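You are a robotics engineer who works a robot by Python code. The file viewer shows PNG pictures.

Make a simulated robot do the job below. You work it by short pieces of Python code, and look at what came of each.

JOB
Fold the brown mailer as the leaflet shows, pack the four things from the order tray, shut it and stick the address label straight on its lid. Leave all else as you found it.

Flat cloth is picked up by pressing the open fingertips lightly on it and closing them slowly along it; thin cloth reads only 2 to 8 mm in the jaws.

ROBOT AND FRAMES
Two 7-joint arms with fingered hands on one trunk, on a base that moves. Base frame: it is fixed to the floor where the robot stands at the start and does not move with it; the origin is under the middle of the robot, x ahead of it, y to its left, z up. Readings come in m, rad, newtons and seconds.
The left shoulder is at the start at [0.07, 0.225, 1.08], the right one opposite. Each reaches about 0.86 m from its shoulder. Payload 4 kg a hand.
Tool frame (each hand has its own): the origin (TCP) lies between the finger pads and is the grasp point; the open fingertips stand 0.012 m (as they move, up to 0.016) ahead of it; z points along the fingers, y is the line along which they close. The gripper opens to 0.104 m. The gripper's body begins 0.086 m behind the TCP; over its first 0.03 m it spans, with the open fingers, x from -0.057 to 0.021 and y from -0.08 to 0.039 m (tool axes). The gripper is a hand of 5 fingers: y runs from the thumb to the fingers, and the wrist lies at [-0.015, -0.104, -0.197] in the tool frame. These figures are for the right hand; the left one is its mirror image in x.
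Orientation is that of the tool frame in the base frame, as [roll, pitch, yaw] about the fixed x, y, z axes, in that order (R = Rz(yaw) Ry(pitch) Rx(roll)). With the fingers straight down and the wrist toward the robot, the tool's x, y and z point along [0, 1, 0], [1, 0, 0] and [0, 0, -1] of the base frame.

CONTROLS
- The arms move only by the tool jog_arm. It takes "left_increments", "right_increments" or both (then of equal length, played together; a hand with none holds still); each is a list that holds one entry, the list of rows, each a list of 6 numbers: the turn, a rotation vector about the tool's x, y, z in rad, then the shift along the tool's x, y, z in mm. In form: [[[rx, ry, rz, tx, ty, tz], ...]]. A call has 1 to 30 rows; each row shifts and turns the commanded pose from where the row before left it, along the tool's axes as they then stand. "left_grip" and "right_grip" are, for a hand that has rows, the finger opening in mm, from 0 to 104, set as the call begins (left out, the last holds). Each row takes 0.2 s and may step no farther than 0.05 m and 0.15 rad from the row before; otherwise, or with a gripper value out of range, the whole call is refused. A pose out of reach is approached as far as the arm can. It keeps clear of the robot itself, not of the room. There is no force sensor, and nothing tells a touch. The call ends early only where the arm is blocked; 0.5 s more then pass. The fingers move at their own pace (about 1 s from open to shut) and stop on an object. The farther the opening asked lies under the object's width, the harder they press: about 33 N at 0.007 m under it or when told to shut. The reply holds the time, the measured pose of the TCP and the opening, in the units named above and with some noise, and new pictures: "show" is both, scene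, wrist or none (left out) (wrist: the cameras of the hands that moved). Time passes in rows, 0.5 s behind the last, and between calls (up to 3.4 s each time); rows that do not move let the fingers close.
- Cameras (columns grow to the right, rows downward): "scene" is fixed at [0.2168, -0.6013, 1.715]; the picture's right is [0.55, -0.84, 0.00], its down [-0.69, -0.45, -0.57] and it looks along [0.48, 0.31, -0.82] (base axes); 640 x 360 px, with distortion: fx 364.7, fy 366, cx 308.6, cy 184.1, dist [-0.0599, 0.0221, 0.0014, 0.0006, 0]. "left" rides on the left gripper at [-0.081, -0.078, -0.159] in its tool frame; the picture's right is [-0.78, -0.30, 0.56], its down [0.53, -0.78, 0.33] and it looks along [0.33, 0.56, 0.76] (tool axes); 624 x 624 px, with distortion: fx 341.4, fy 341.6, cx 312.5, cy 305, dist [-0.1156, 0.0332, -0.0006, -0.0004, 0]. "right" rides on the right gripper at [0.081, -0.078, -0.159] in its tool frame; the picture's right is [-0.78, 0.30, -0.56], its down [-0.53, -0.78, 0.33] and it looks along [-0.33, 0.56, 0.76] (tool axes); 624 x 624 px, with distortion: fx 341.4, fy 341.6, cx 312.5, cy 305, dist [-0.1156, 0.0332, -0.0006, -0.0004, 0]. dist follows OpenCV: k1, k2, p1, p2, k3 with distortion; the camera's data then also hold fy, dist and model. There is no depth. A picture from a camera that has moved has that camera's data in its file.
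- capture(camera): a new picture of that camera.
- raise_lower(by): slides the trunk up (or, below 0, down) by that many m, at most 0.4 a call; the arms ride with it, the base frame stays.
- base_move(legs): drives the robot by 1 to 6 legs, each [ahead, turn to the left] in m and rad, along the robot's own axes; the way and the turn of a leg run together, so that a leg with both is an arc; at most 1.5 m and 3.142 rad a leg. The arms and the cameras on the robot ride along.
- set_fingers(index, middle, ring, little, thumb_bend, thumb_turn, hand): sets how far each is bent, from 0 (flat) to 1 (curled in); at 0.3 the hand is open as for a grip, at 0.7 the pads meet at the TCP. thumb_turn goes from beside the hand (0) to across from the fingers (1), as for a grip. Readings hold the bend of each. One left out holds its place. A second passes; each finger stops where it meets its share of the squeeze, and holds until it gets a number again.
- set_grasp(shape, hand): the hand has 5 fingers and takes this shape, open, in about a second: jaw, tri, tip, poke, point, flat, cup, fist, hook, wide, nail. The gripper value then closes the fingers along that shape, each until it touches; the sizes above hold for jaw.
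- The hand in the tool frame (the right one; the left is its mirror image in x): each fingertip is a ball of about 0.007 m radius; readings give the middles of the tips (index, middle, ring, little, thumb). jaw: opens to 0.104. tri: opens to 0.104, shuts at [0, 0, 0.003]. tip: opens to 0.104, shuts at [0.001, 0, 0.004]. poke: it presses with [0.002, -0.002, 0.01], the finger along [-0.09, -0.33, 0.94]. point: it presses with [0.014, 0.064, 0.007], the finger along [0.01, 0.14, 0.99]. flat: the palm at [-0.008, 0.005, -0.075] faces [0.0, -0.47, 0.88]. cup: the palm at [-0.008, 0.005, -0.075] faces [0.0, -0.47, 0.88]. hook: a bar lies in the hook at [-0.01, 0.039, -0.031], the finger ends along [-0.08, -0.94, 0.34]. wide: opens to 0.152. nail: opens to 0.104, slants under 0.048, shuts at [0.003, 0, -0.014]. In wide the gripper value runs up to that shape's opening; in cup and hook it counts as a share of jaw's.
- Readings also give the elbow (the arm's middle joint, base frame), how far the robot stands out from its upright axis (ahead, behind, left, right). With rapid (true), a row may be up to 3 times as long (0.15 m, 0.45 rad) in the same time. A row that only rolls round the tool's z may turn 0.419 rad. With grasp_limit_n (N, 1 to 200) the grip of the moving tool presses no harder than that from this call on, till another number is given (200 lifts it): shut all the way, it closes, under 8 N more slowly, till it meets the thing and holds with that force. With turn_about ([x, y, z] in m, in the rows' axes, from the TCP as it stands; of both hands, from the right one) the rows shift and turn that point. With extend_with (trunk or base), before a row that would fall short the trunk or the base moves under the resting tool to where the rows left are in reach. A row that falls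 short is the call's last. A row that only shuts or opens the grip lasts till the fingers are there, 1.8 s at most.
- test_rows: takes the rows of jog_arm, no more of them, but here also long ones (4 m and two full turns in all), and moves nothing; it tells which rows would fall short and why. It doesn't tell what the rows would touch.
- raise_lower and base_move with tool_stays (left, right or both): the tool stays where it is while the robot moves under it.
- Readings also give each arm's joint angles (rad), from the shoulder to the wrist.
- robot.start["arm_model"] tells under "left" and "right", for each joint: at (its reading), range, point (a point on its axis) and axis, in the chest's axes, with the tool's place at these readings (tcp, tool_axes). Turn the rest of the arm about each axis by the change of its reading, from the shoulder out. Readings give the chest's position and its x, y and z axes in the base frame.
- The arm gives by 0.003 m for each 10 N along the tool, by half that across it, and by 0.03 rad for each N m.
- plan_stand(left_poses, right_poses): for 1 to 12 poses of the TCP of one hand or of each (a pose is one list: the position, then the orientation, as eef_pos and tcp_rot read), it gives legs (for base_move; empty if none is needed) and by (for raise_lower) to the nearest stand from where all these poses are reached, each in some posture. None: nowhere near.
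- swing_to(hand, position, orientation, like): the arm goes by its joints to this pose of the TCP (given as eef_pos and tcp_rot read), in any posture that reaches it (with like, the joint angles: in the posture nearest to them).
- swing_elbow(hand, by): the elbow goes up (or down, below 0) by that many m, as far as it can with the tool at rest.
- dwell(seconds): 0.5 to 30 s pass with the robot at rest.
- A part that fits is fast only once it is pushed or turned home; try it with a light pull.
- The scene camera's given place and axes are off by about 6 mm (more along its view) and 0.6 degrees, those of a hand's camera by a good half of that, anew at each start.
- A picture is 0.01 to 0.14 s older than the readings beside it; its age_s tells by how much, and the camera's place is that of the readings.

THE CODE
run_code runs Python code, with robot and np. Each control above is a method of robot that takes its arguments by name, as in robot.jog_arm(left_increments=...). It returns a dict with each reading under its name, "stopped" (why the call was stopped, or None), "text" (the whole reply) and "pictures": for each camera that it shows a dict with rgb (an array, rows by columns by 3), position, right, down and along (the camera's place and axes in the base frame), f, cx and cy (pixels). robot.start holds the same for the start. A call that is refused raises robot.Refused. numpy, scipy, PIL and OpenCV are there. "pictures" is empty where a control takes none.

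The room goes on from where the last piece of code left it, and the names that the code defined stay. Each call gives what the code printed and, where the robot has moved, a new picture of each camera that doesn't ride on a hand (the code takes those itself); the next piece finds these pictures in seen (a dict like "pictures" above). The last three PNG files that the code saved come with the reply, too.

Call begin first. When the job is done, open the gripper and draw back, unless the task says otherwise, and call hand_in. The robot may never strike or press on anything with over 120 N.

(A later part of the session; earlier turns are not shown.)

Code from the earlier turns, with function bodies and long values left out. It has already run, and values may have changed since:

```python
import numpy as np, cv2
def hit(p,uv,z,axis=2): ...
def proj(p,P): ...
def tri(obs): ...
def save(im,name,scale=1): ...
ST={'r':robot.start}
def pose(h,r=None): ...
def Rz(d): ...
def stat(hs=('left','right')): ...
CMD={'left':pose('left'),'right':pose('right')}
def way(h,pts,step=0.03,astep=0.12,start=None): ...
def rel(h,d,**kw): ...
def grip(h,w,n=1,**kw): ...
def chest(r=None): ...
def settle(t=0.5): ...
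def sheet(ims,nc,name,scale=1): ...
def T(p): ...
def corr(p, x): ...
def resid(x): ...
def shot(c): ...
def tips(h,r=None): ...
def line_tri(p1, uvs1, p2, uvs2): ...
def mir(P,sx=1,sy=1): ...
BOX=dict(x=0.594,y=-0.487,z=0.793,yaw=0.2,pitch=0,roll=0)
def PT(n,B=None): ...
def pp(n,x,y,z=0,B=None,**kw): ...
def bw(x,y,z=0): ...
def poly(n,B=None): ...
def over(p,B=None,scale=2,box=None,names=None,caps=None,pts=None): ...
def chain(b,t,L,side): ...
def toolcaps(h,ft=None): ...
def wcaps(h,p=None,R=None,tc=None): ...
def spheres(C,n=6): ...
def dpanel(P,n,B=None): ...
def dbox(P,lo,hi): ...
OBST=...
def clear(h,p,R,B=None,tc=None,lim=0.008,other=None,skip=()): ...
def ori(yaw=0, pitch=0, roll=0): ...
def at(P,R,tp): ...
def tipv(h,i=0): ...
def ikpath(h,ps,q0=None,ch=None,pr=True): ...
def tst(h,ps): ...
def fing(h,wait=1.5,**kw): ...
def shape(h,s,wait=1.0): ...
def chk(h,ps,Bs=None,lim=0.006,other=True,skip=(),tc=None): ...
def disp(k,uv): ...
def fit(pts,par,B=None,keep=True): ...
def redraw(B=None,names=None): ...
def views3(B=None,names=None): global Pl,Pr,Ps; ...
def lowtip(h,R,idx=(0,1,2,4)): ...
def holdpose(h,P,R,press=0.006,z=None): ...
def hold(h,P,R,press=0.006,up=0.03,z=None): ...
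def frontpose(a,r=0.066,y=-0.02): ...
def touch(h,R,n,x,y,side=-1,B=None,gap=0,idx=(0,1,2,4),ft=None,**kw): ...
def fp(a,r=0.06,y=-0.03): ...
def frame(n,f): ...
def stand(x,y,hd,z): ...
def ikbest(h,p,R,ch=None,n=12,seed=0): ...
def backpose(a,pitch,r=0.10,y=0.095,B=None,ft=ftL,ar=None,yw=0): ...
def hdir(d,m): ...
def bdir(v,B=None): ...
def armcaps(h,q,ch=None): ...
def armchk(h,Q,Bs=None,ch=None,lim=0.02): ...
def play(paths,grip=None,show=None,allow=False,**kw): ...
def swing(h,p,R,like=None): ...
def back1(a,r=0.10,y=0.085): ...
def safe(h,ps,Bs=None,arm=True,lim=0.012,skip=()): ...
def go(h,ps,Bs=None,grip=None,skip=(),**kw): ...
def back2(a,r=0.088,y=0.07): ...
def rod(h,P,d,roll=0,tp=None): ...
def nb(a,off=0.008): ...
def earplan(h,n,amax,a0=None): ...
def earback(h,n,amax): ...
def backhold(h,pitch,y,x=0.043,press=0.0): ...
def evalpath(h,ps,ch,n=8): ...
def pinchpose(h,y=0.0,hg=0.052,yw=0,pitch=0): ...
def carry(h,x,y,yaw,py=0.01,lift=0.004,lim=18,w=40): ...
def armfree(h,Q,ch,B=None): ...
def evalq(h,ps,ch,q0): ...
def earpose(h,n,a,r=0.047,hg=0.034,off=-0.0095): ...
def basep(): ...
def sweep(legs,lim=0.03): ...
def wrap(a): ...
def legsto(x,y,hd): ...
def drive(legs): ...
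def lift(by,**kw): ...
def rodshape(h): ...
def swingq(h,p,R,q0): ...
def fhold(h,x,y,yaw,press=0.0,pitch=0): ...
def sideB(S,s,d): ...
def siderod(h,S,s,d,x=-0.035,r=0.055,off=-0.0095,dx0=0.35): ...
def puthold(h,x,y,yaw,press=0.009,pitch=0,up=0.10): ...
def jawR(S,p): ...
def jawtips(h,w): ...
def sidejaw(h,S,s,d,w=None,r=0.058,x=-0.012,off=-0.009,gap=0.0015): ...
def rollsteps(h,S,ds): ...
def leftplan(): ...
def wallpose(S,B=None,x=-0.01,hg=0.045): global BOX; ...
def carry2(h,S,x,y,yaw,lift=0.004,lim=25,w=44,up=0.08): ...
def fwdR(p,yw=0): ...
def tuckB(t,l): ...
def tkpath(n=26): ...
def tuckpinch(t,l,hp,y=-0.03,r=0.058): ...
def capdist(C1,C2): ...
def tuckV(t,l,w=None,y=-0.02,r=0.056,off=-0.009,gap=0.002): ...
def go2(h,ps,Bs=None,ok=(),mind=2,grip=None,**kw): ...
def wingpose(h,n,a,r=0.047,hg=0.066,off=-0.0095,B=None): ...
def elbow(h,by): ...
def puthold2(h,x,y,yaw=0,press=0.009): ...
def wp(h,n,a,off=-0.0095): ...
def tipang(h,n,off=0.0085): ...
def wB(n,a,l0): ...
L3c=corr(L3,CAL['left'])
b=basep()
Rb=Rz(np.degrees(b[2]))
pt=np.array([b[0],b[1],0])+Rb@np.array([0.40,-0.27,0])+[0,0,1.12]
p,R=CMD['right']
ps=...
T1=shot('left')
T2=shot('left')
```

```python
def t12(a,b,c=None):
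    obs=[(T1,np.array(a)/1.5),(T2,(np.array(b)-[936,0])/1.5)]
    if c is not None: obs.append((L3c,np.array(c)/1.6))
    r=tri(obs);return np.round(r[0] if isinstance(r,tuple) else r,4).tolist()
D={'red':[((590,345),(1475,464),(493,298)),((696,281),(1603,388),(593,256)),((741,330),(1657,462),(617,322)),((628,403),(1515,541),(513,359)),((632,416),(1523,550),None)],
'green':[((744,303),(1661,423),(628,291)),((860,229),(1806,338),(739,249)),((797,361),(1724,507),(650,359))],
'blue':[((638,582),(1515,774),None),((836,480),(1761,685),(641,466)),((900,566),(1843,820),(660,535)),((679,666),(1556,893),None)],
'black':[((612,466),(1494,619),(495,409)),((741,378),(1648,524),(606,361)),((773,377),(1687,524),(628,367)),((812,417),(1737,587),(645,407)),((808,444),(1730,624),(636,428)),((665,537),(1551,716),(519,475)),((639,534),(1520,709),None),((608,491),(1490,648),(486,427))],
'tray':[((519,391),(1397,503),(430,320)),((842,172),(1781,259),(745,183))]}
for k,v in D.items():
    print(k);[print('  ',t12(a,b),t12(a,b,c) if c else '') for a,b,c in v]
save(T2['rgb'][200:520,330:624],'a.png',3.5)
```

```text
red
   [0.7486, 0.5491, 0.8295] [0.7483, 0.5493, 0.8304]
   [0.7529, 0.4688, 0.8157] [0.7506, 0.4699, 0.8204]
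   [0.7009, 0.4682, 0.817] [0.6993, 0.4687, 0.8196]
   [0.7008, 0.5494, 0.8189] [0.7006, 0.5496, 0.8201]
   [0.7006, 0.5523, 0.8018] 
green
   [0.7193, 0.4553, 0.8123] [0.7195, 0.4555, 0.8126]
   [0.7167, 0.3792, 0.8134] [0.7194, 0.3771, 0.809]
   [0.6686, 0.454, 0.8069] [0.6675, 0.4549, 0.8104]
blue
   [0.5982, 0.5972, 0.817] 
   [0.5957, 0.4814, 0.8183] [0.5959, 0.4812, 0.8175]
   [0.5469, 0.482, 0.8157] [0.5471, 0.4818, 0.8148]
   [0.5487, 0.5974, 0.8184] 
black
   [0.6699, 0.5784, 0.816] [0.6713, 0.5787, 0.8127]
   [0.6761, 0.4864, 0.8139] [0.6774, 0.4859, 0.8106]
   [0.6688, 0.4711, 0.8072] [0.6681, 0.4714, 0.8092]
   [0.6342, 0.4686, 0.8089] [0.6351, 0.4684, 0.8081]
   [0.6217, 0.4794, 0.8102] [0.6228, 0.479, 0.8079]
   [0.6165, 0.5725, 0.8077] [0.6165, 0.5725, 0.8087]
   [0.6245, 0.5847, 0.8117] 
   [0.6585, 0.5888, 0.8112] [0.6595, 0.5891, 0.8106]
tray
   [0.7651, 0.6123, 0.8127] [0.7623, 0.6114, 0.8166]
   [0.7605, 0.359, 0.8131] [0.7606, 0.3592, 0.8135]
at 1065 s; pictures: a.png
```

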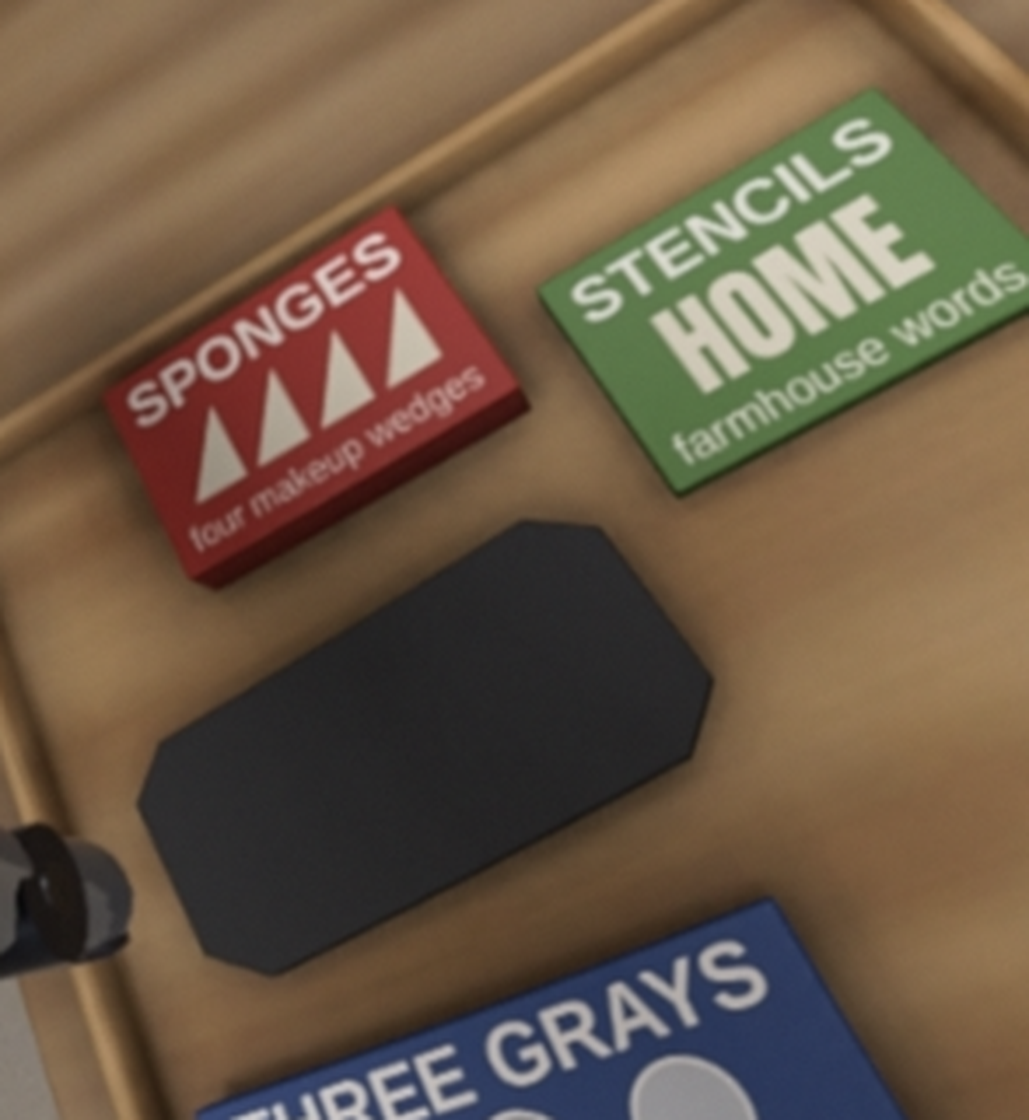

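```python
import inspect
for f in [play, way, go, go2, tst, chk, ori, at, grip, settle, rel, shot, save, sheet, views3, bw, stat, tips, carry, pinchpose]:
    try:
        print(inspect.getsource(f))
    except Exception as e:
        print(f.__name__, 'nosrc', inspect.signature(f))
print(BOX)
print(OBST)
pl=shot('left'); ps_=shot('scene')
save(pl['rgb'],'l.png',1.5); save(ps_['rgb'],'s.png',2)
```

```text
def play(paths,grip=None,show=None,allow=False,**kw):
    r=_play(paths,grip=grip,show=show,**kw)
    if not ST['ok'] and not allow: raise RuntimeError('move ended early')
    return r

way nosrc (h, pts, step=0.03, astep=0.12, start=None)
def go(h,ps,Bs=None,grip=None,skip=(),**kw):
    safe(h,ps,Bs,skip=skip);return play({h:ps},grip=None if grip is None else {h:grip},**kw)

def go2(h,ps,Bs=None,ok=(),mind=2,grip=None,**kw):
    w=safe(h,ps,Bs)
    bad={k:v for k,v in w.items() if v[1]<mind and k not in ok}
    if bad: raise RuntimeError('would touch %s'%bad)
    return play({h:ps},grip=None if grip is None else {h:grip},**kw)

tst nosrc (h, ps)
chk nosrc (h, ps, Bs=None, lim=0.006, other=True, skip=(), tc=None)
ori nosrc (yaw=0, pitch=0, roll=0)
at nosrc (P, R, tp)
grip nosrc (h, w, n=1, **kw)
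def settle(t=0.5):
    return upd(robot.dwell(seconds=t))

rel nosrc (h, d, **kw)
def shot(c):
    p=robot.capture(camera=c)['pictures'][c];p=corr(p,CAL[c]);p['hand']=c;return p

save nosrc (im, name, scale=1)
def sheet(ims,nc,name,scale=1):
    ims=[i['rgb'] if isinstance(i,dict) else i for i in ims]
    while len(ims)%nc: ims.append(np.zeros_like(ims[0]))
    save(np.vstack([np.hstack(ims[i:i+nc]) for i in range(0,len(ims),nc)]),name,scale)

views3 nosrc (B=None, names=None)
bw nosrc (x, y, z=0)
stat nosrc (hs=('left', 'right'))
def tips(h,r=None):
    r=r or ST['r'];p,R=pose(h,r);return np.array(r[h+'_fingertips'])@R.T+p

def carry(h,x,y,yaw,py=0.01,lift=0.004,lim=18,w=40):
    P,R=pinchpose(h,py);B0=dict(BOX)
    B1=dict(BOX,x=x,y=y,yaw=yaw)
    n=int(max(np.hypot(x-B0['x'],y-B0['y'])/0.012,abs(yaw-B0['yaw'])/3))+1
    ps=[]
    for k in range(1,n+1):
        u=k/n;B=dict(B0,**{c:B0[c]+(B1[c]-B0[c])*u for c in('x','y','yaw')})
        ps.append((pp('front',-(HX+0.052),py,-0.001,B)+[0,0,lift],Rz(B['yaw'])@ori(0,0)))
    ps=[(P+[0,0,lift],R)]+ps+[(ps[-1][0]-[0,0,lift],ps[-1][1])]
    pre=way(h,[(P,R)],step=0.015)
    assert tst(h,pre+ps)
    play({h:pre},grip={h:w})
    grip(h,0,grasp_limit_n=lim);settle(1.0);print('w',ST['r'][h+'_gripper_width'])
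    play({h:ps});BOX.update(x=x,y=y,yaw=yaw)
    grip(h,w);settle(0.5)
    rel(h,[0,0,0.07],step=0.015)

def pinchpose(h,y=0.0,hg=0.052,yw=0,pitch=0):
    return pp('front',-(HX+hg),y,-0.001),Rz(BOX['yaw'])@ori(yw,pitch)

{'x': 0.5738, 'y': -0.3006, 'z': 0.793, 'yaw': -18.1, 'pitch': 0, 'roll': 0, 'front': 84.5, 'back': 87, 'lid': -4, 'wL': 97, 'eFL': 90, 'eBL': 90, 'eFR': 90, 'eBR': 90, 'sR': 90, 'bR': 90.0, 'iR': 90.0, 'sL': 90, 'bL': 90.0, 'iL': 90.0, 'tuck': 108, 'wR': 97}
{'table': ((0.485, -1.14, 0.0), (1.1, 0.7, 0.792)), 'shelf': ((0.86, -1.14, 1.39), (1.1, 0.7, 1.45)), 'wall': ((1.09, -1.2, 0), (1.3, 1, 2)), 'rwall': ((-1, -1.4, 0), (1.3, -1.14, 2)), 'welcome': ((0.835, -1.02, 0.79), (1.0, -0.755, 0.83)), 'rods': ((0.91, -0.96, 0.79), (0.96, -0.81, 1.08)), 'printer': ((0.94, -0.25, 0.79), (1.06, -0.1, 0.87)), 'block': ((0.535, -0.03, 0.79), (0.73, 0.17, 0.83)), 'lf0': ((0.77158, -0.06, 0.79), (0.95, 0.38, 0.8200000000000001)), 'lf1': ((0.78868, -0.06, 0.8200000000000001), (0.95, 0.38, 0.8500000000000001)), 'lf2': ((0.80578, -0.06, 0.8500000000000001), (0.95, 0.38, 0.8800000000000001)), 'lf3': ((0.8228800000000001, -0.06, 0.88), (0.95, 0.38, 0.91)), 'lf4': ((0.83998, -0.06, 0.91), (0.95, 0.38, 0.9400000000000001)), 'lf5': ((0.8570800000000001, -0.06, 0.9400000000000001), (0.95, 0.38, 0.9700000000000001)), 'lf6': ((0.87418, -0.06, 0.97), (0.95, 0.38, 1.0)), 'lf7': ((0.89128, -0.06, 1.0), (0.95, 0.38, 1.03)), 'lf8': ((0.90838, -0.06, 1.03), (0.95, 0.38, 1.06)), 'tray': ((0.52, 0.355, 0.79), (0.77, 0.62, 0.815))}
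at 1065 s; pictures: l.png, s.png
```

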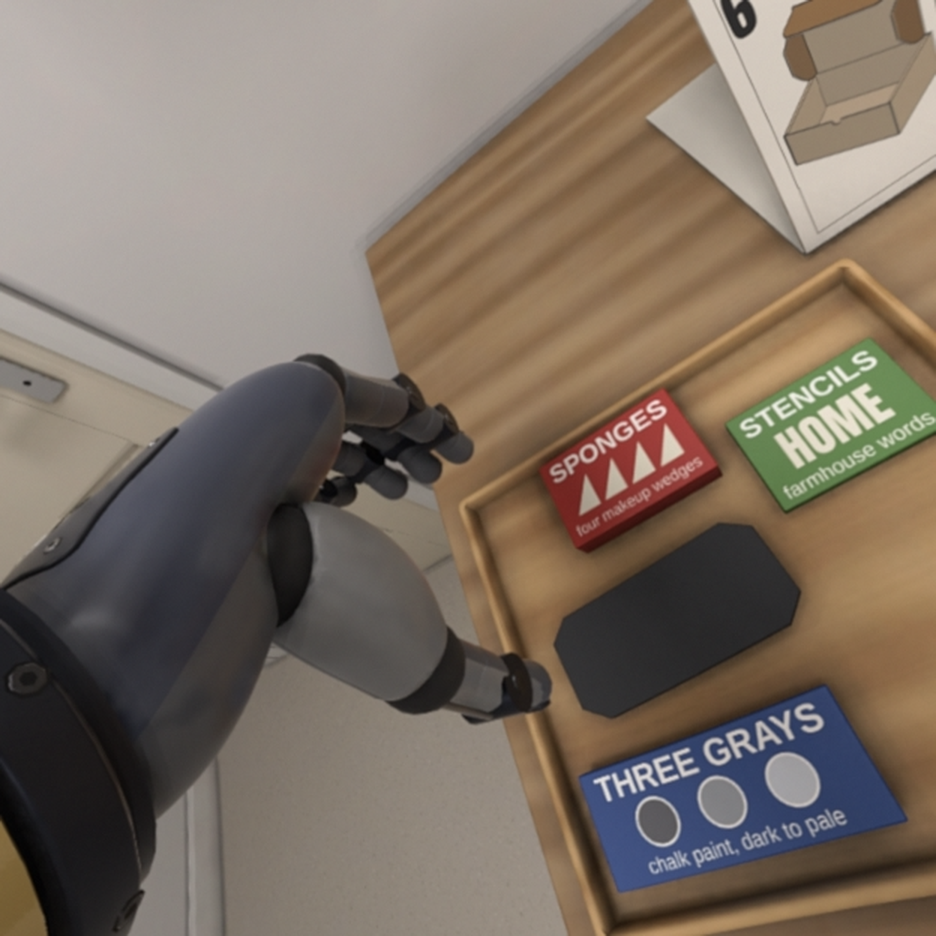

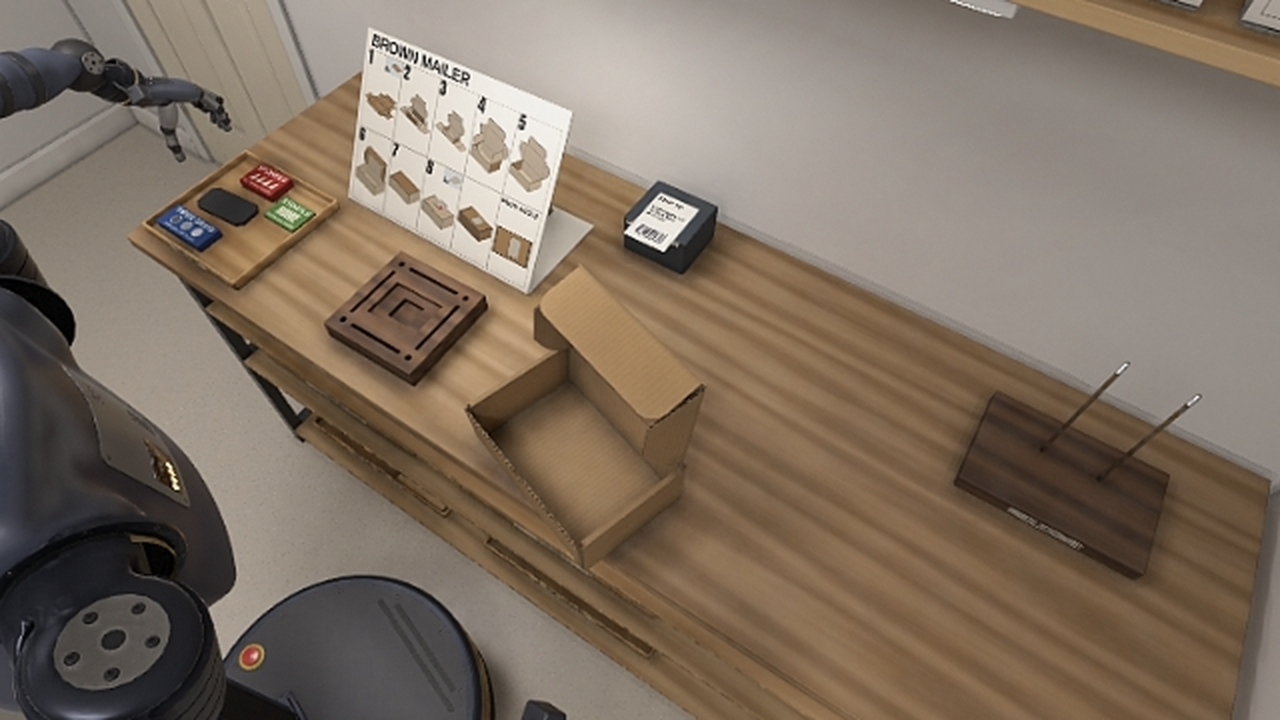

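```python
for w in (72,60,50,72):
    grip('left',w);settle(0.8)
    print(w,round(ST['r']['left_gripper_width'],4),np.round(ST['r']['left_fingertips'],4).tolist())
stat()
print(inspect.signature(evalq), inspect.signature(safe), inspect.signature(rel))
print(np.round(chest()[0],3) if isinstance(chest(),tuple) else chest())
```

```text
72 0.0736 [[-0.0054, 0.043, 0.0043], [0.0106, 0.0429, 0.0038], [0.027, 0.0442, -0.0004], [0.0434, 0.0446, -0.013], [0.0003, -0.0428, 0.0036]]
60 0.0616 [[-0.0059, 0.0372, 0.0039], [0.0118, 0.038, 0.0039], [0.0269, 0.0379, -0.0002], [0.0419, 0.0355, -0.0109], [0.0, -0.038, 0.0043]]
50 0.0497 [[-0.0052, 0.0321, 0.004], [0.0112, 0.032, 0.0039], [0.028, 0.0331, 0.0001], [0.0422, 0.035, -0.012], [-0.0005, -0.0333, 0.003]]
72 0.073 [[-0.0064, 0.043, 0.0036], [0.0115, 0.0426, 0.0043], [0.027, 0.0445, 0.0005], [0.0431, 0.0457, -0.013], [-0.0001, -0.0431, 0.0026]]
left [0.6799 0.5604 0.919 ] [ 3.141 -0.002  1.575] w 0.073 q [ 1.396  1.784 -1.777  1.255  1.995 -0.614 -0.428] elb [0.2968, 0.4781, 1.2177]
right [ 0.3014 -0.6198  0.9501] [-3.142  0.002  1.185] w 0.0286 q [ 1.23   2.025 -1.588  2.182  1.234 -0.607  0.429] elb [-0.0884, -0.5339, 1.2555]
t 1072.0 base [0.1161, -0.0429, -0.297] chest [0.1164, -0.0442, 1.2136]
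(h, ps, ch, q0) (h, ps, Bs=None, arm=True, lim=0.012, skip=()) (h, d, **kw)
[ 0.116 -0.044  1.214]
at 1072 s; pictures: scene
```

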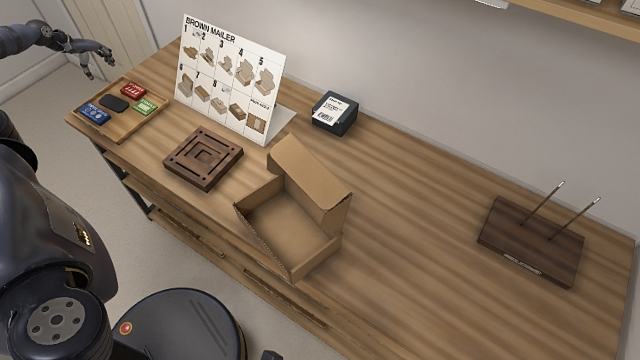

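```python
ps=way('left',[(np.array([0.693,0.411,0.90]),ori(0,0)),(np.array([0.693,0.411,0.86]),ori(0,0))])
print(tst('left',ps));go2('left',ps,[BOX]);settle(0.5)
G1=shot('left');stat(('left',))
def mark(p,pts,name,scale=1.5,col=(255,0,0),crop=None):
    im=cv2.resize(p['rgb'],None,fx=scale,fy=scale,interpolation=cv2.INTER_CUBIC)
    for P in pts:
        u=np.array(proj(p,np.array(P,float))).ravel()
        cv2.circle(im,(int(round((u[0]+.5)*scale-.5)),int(round((u[1]+.5)*scale-.5))),3,col,1)
    if crop: im=im[int(crop[1]*scale):int(crop[3]*scale),int(crop[0]*scale):int(crop[2]*scale)]
    save(np.ascontiguousarray(im),name)
import cv2
mark(G1,[(x,y,0.81) for x in(0.667,0.7195) for y in(0.377,0.455)]+list(tips('left')),'l.png')
```

```text
left every row is in reach
True
Traceback (most recent call last):
  File "code161", line 2, in <module>
    print(tst('left',ps));go2('left',ps,[BOX]);settle(0.5)
                          ~~~^^^^^^^^^^^^^^^^^
  File "code139", line 4, in go2
    w=safe(h,ps,Bs)
  File "code65", line 4, in safe
    w=chk(h,ps,Bs,lim=lim,skip=skip)
IndexError: list index out of range
at 1072 s; pictures: scene
```

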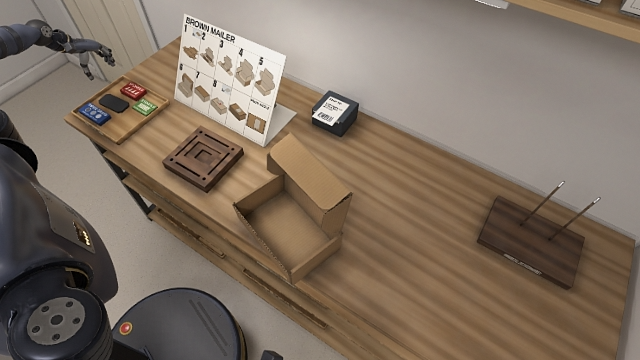

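```python
import cv2
go2('left',ps);settle(0.5)
G1=shot('left');stat(('left',))
def mark(p,pts,name,scale=1.5,col=(255,0,0),crop=None):
    im=cv2.resize(p['rgb'],None,fx=scale,fy=scale,interpolation=cv2.INTER_CUBIC)
    for P in pts:
        u=np.array(proj(p,np.array(P,float))).ravel()
        cv2.circle(im,(int(round((u[0]+.5)*scale-.5)),int(round((u[1]+.5)*scale-.5))),3,col,1)
    if crop: im=im[int(crop[1]*scale):int(crop[3]*scale),int(crop[0]*scale):int(crop[2]*scale)]
    save(np.ascontiguousarray(im),name)
mark(G1,[(x,y,0.81) for x in(0.667,0.7195) for y in(0.377,0.455)]+list(tips('left')),'l.png')
```

```text
left near: {}
left every row is in reach
left at [0.6955 0.4108 0.8579] err mm [ 2.5 -0.2 -2.1] deg [ 0.1 -0.   0.1] w 0.073
left [0.6954 0.4107 0.858 ] [ 3.141 -0.002  1.575] w 0.073 q [ 1.201  1.689 -1.742  1.648  1.194 -0.429  0.555] elb [0.3295, 0.4738, 1.2156]
t 1074.7 base [0.1161, -0.0429, -0.297] chest [0.1158, -0.0428, 1.2108]
at 1075 s; pictures: scene, l.png
```

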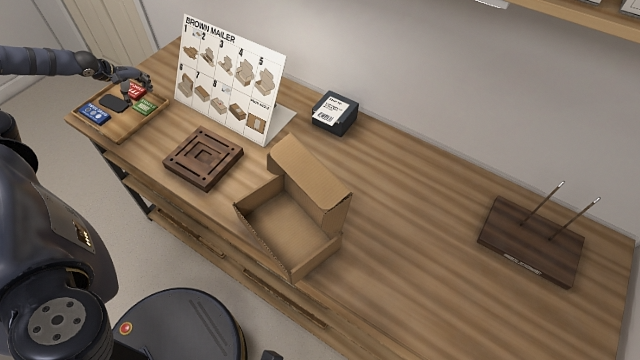

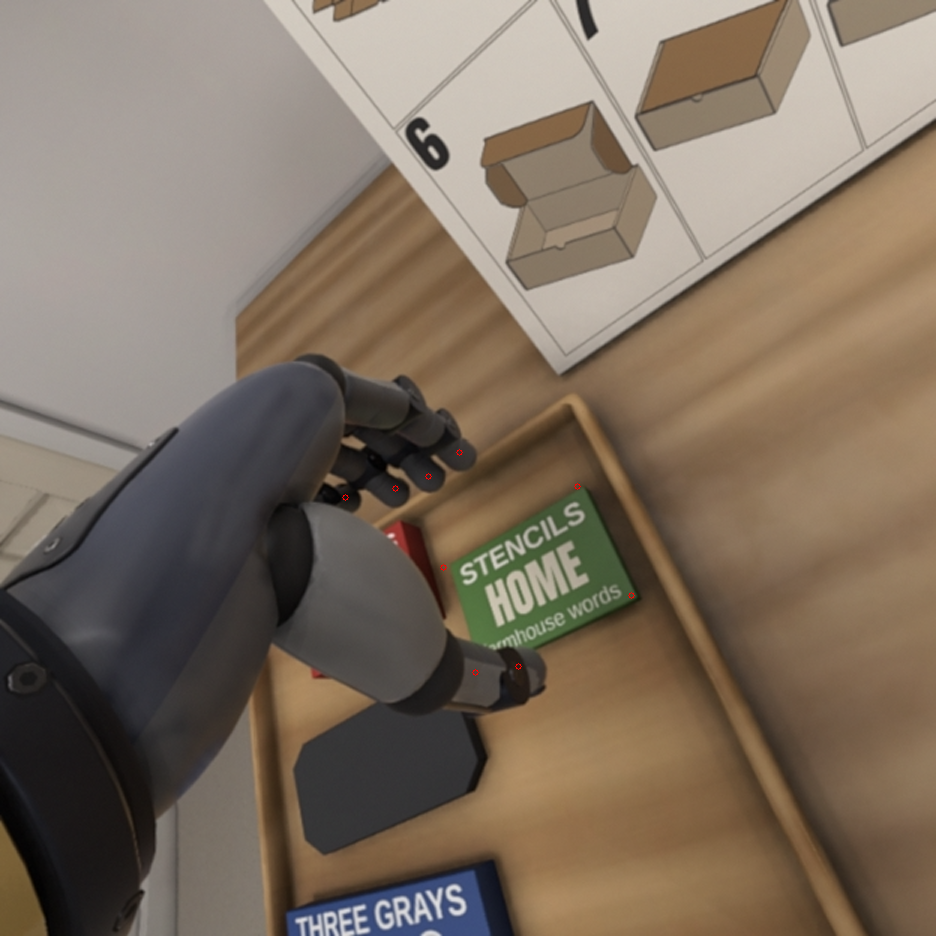

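```python
for uv in [(585,487),(450,562),(640,596)]:
    u=(np.array(uv)+.5)/1.5-.5
    print([np.round(hit(G1,u,z),4) for z in (0.807,0.81)])
save(G1['rgb'][290:470,270:470],'l.png',5)
```

```text
[array([0.7185, 0.3749, 0.807 ]), array([0.7171, 0.3742, 0.81  ])]
[array([0.7212, 0.4522, 0.807 ]), array([0.7197, 0.4504, 0.81  ])]
[array([0.6658, 0.3746, 0.807 ]), array([0.6652, 0.3739, 0.81  ])]
at 1075 s; pictures: l.png
```

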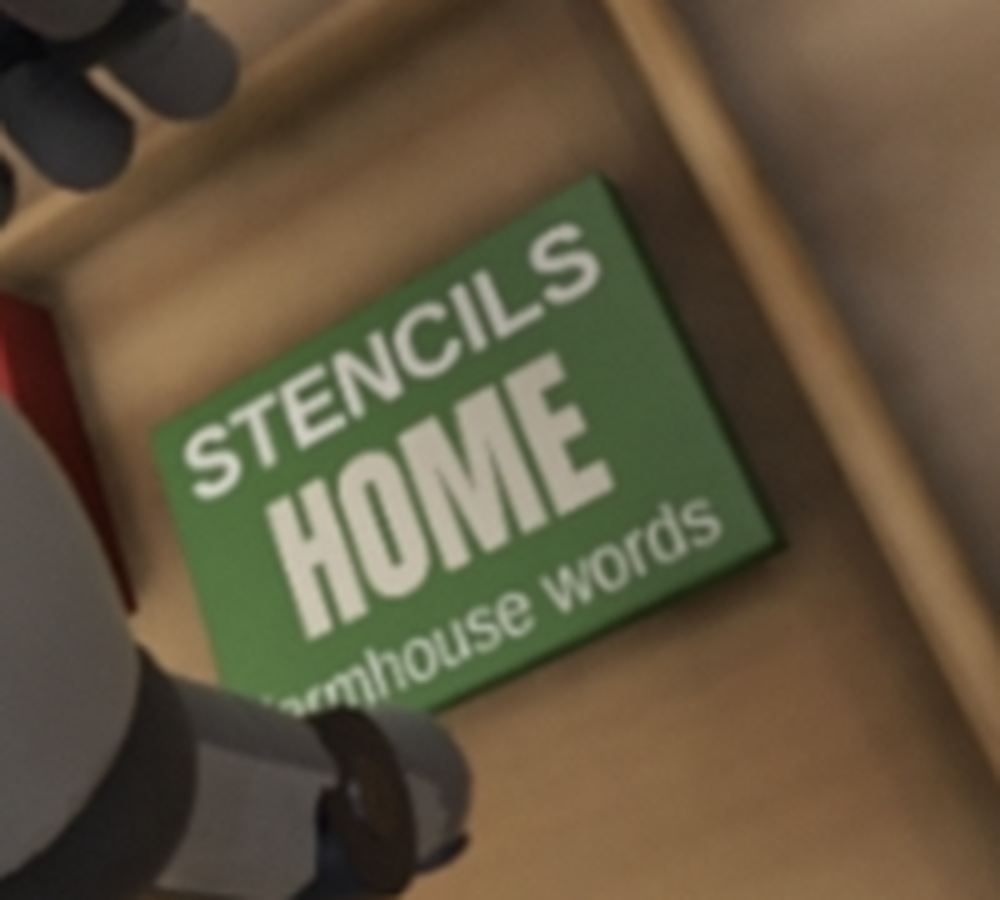

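```python
f=lambda uv,s=1.5:(np.array(uv)+.5)/s-.5
g=lambda uv:(np.array(uv)+.5)/5-.5+[270,290]
print(tri([(G1,g((151,432))),(pl,f((727,424)))]))
print(tri([(G1,g((597,174))),(pl,f((874,338)))]))
save(pl['rgb'][200:380,340:624],'l.png',5)
```

```text
(array([0.7211, 0.4538, 0.8051]), [0.0207311186825166, 0.0198978548057655])
(array([0.7184, 0.3753, 0.8075]), [0.3248451721748837, 0.29890377625907255])
at 1075 s; pictures: l.png
```

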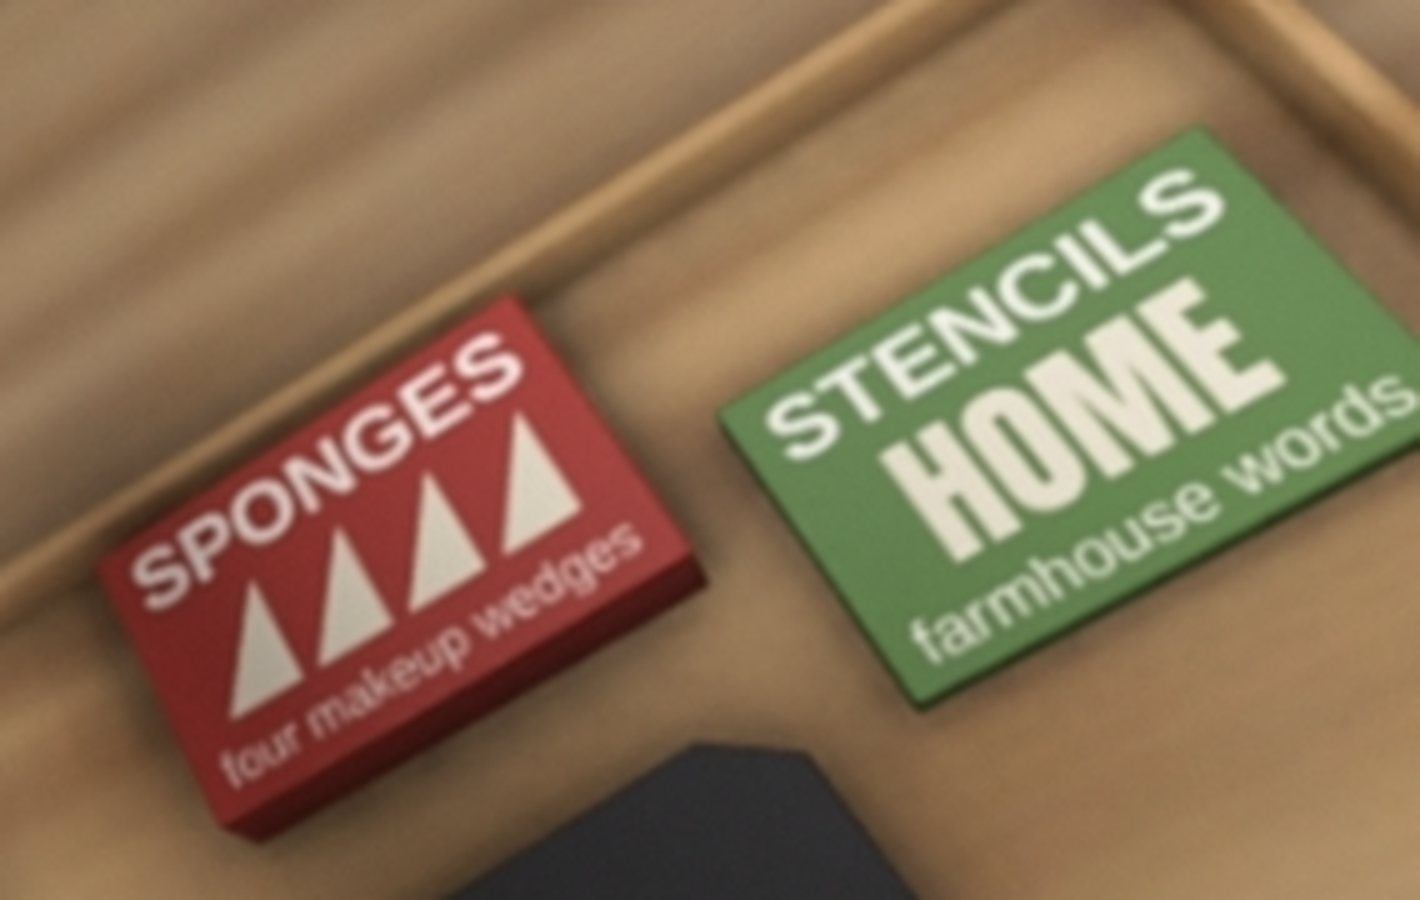

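```python
g2=lambda uv:(np.array(uv)+.5)/5-.5+[340,200]
def thick(p,ut,ub,zt):
    T=hit(p,ut,zt)
    zs=np.linspace(zt-0.04,zt,401)
    e=[np.linalg.norm(np.ravel(proj(p,np.array([T[0],T[1],z])))-ub) for z in zs]
    i=int(np.argmin(e));return np.round(T,4),round(zs[i],4),round(e[i],2)
print('green',thick(pl,g2((918,700)),g2((922,713)),0.8065))
print('green',thick(G1,g((778,538)),g((789,548)),0.8065))
print('red',thick(pl,g2((225,826)),g2((258,843)),0.819),thick(pl,g2((692,552)),g2((709,585)),0.819))
```

```text
green (array([0.668 , 0.4552, 0.8065]), np.float64(0.7987), np.float64(0.18))
green (array([0.6663, 0.3754, 0.8065]), np.float64(0.8012), np.float64(1.13))
red (array([0.6982, 0.5518, 0.819 ]), np.float64(0.8047), np.float64(0.23)) (array([0.6992, 0.47  , 0.819 ]), np.float64(0.803), np.float64(0.12))
at 1075 s; pictures: none, as the robot has not moved
```

```python
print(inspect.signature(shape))
shape('left','tri');grip('left',70);settle(0.8)
print(np.round(ST['r']['left_fingertips'],4).tolist())
R=ori(-1,0)
P=np.array([0.6925-0.002,0.4125,0.83])
play({'left':way('left',[(P,R)],step=0.015)});settle(0.5)
def creep(h,d,n,t=0.4):
    for k in range(n):
        p,R=CMD[h];play({h:[(p+np.array(d),R)]});settle(max(t,0.5))
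        print('   cmd',np.round(CMD[h][0],4),'err',np.round((pose(h)[0]-CMD[h][0])*1000,1),'tipz',np.round(tips(h)[:,2],4))
creep('left',[0,0,-0.012],1)
creep('left',[0,0,-0.002],4)
```

```text
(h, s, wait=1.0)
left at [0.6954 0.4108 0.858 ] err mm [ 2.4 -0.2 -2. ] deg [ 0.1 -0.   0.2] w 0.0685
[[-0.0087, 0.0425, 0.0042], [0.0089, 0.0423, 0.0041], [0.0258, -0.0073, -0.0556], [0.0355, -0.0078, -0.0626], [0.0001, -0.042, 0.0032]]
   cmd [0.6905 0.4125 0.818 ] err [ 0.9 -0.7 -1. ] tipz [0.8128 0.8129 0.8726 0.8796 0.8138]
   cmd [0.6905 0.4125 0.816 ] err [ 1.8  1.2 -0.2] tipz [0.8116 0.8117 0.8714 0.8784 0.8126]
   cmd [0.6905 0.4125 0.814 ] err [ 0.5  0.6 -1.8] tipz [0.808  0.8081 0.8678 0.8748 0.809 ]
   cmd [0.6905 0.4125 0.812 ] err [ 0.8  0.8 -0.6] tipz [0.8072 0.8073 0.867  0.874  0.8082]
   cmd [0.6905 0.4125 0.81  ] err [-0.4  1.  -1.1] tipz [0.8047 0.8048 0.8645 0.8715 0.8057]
at 1086 s; pictures: scene
```

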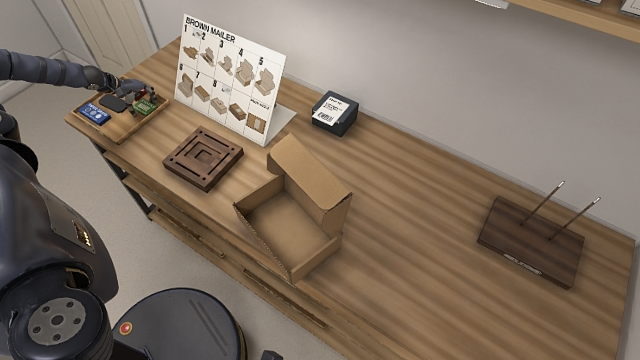

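```python
creep('left',[0,0,-0.0015],2)
print(np.round(ST['r']['left_fingertips'],4).tolist())
G2=shot('left');save(G2['rgb'][230:520,200:500],'l.png',3)
```

```text
cmd [0.6905 0.4125 0.8085] err [ 1.4  0.3 -1.3] tipz [0.803  0.8031 0.8628 0.8698 0.804 ]
   cmd [0.6905 0.4125 0.807 ] err [ 1.  -0.1  0.2] tipz [0.8031 0.8035 0.8628 0.8698 0.8039]
[[-0.0087, 0.0425, 0.0042], [0.0081, 0.0423, 0.0038], [0.0258, -0.0073, -0.0556], [0.0355, -0.0078, -0.0626], [0.0001, -0.042, 0.0032]]
at 1088 s; pictures: scene, l.png
```

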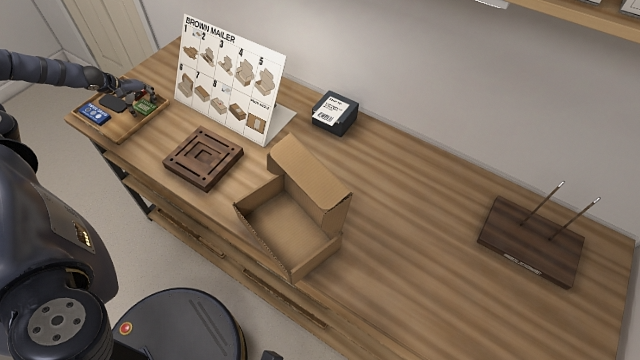

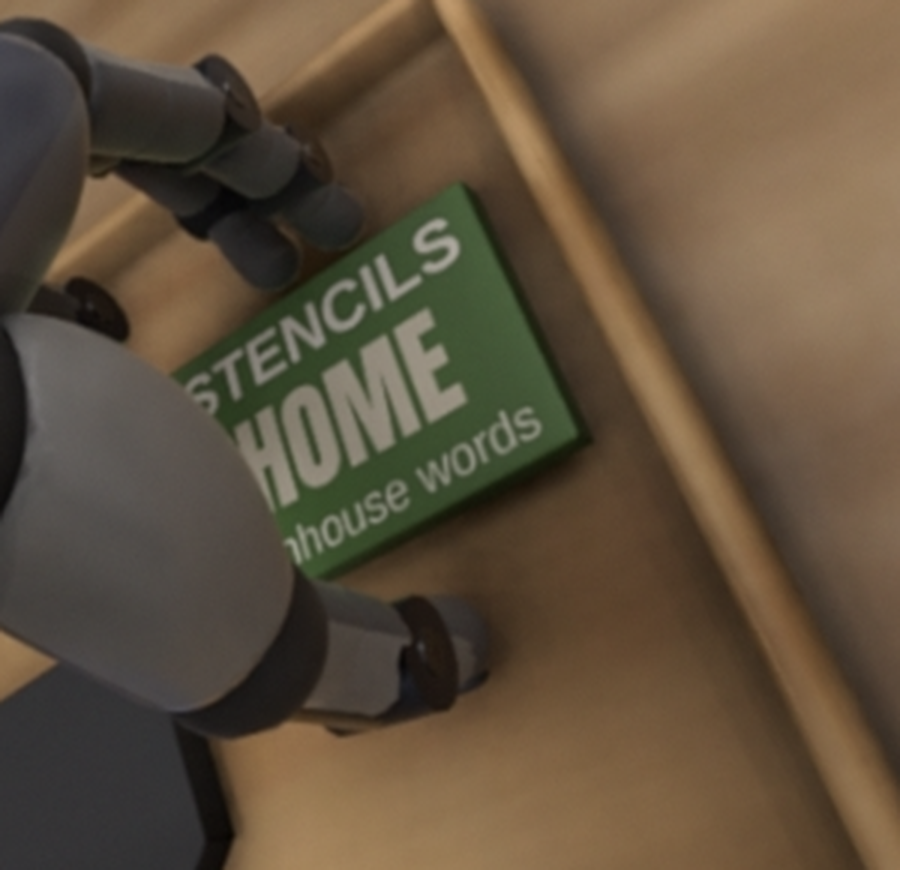

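```python
creep('left',[0,0,0.0015],1)
grip('left',0,grasp_limit_n=12);settle(1.2)
print('w',ST['r']['left_gripper_width'],np.round(ST['r']['left_fingertips'],4).tolist())
G3=shot('left')
rel('left',[0,0,0.04],step=0.008);settle(0.5)
print('w',ST['r']['left_gripper_width'])
G4=shot('left');sheet([G3['rgb'][230:520,200:500],G4['rgb'][230:520,200:500]],2,'l.png',2.5)
```

```text
cmd [0.6905 0.4125 0.8085] err [ 1.3  1.  -0.5] tipz [0.8039 0.8047 0.8636 0.8707 0.8047]
w 0.0484 [[-0.0092, 0.0296, 0.0034], [0.0087, 0.0296, 0.0039], [0.0255, -0.007, -0.0606], [0.0356, -0.0066, -0.0662], [-0.0001, -0.0357, 0.0035]]
w 0.048
at 1093 s; pictures: scene, l.png
```

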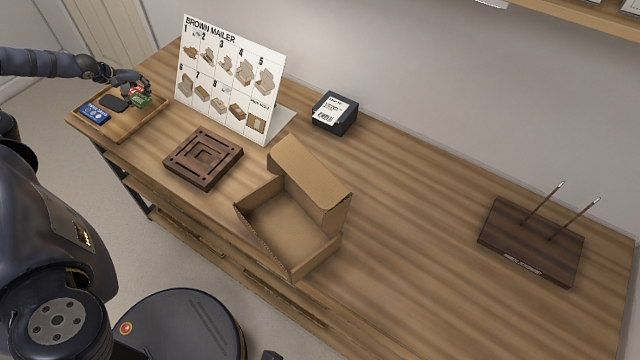

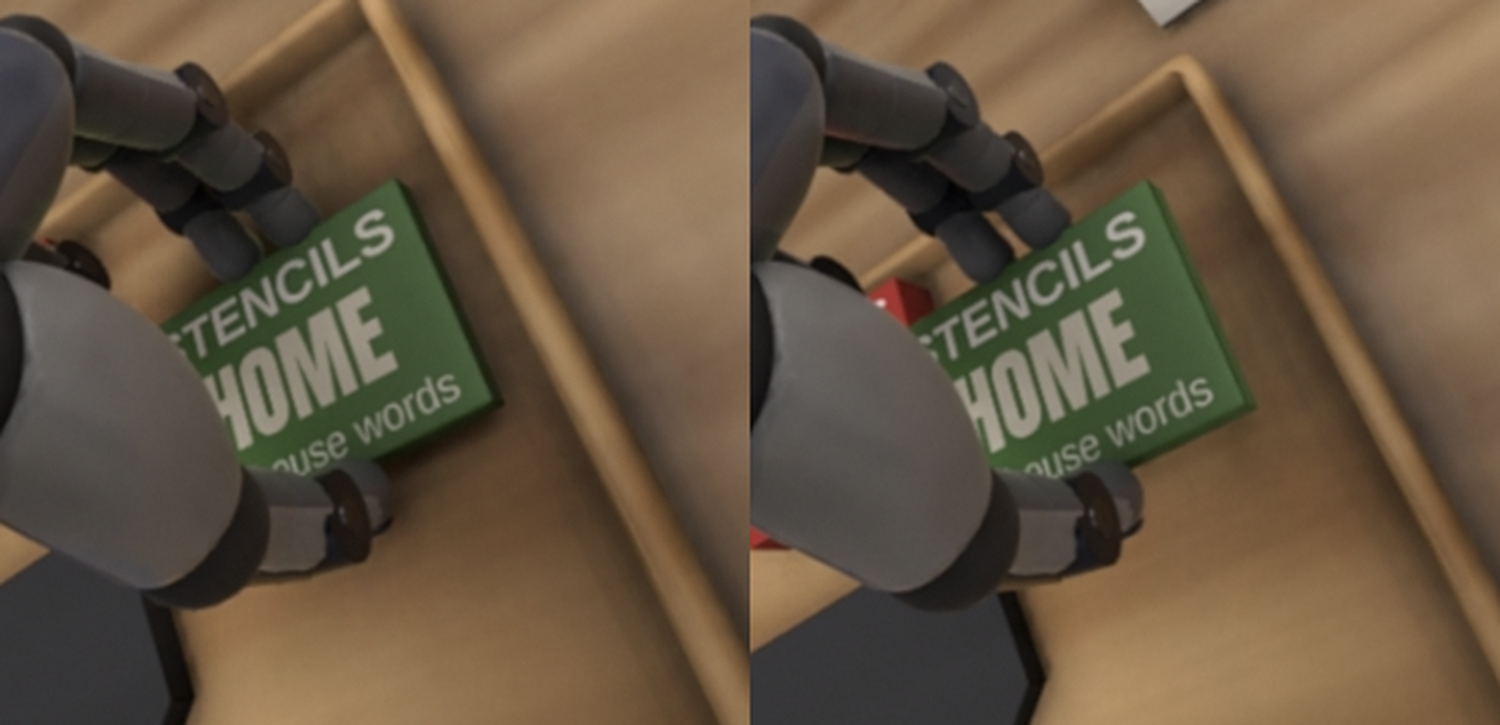

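```python
def topath(by,zt=0.94,yaw0=0):
    Rb=Rz(BOX['yaw'])@ori(0,0)
    p=CMD['left'][0]
    pts=[(np.array([p[0],p[1],0.90]),CMD['left'][1]),(np.array([0.66,0.30,zt]),ori(0,0)),(np.array([0.655,0.08,zt]),ori(-12,0)),(np.array([0.60,-0.08,zt]),ori(-18,0)),
         (bw(-0.07,0.15,zt-0.794),Rb),(bw(-0.07,by,zt-0.794),Rb)]
    return way('left',pts,step=0.03)
def inpath(by,hz,bx=0.0,start=None):
    Rb=Rz(BOX['yaw'])@ori(0,0)
    return way('left',[(bw(-0.04,by,0.112),Rb),(bw(-0.008,by,0.07),Rb),(bw(bx,by,hz),Rb)],step=0.012,start=start)
print(bw(0,0,0))
ps=topath(-0.06);ps2=inpath(-0.06,0.02,start=ps[-1])
print(len(ps),len(ps2))
print(safe('left',ps+ps2))
```

```text
[ 0.5738 -0.3006  0.793 ]
31 14
left near: {'floor': ('f12', 8, 44), 'table': ('f12', 10, 44)}
left every row is in reach
{'floor': ('f12', 8, 44), 'table': ('f12', 10, 44)}
at 1093 s; pictures: scene
```

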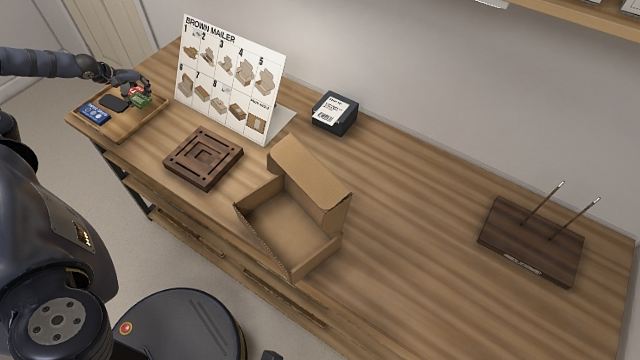

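```python
go2('left',ps);settle(0.5);stat(('left',))
views3(BOX,None)
```

```text
left near: {}
left every row is in reach
left at [ 0.4944 -0.3356  0.9377] err mm [ 5.8  0.3 -1.3] deg [0.1 0.2 0.3] w 0.0
left [ 0.4946 -0.3358  0.9376] [-3.139  0.001  1.26 ] w 0.0 q [ 1.318 -0.152 -1.587  1.613  0.684 -1.705  1.696] elb [0.5277, -0.0074, 1.1279]
t 1100.9 base [0.1161, -0.0429, -0.297] chest [0.1167, -0.0428, 1.2109]
at 1101 s; pictures: scene, hands.png, scn.png
```

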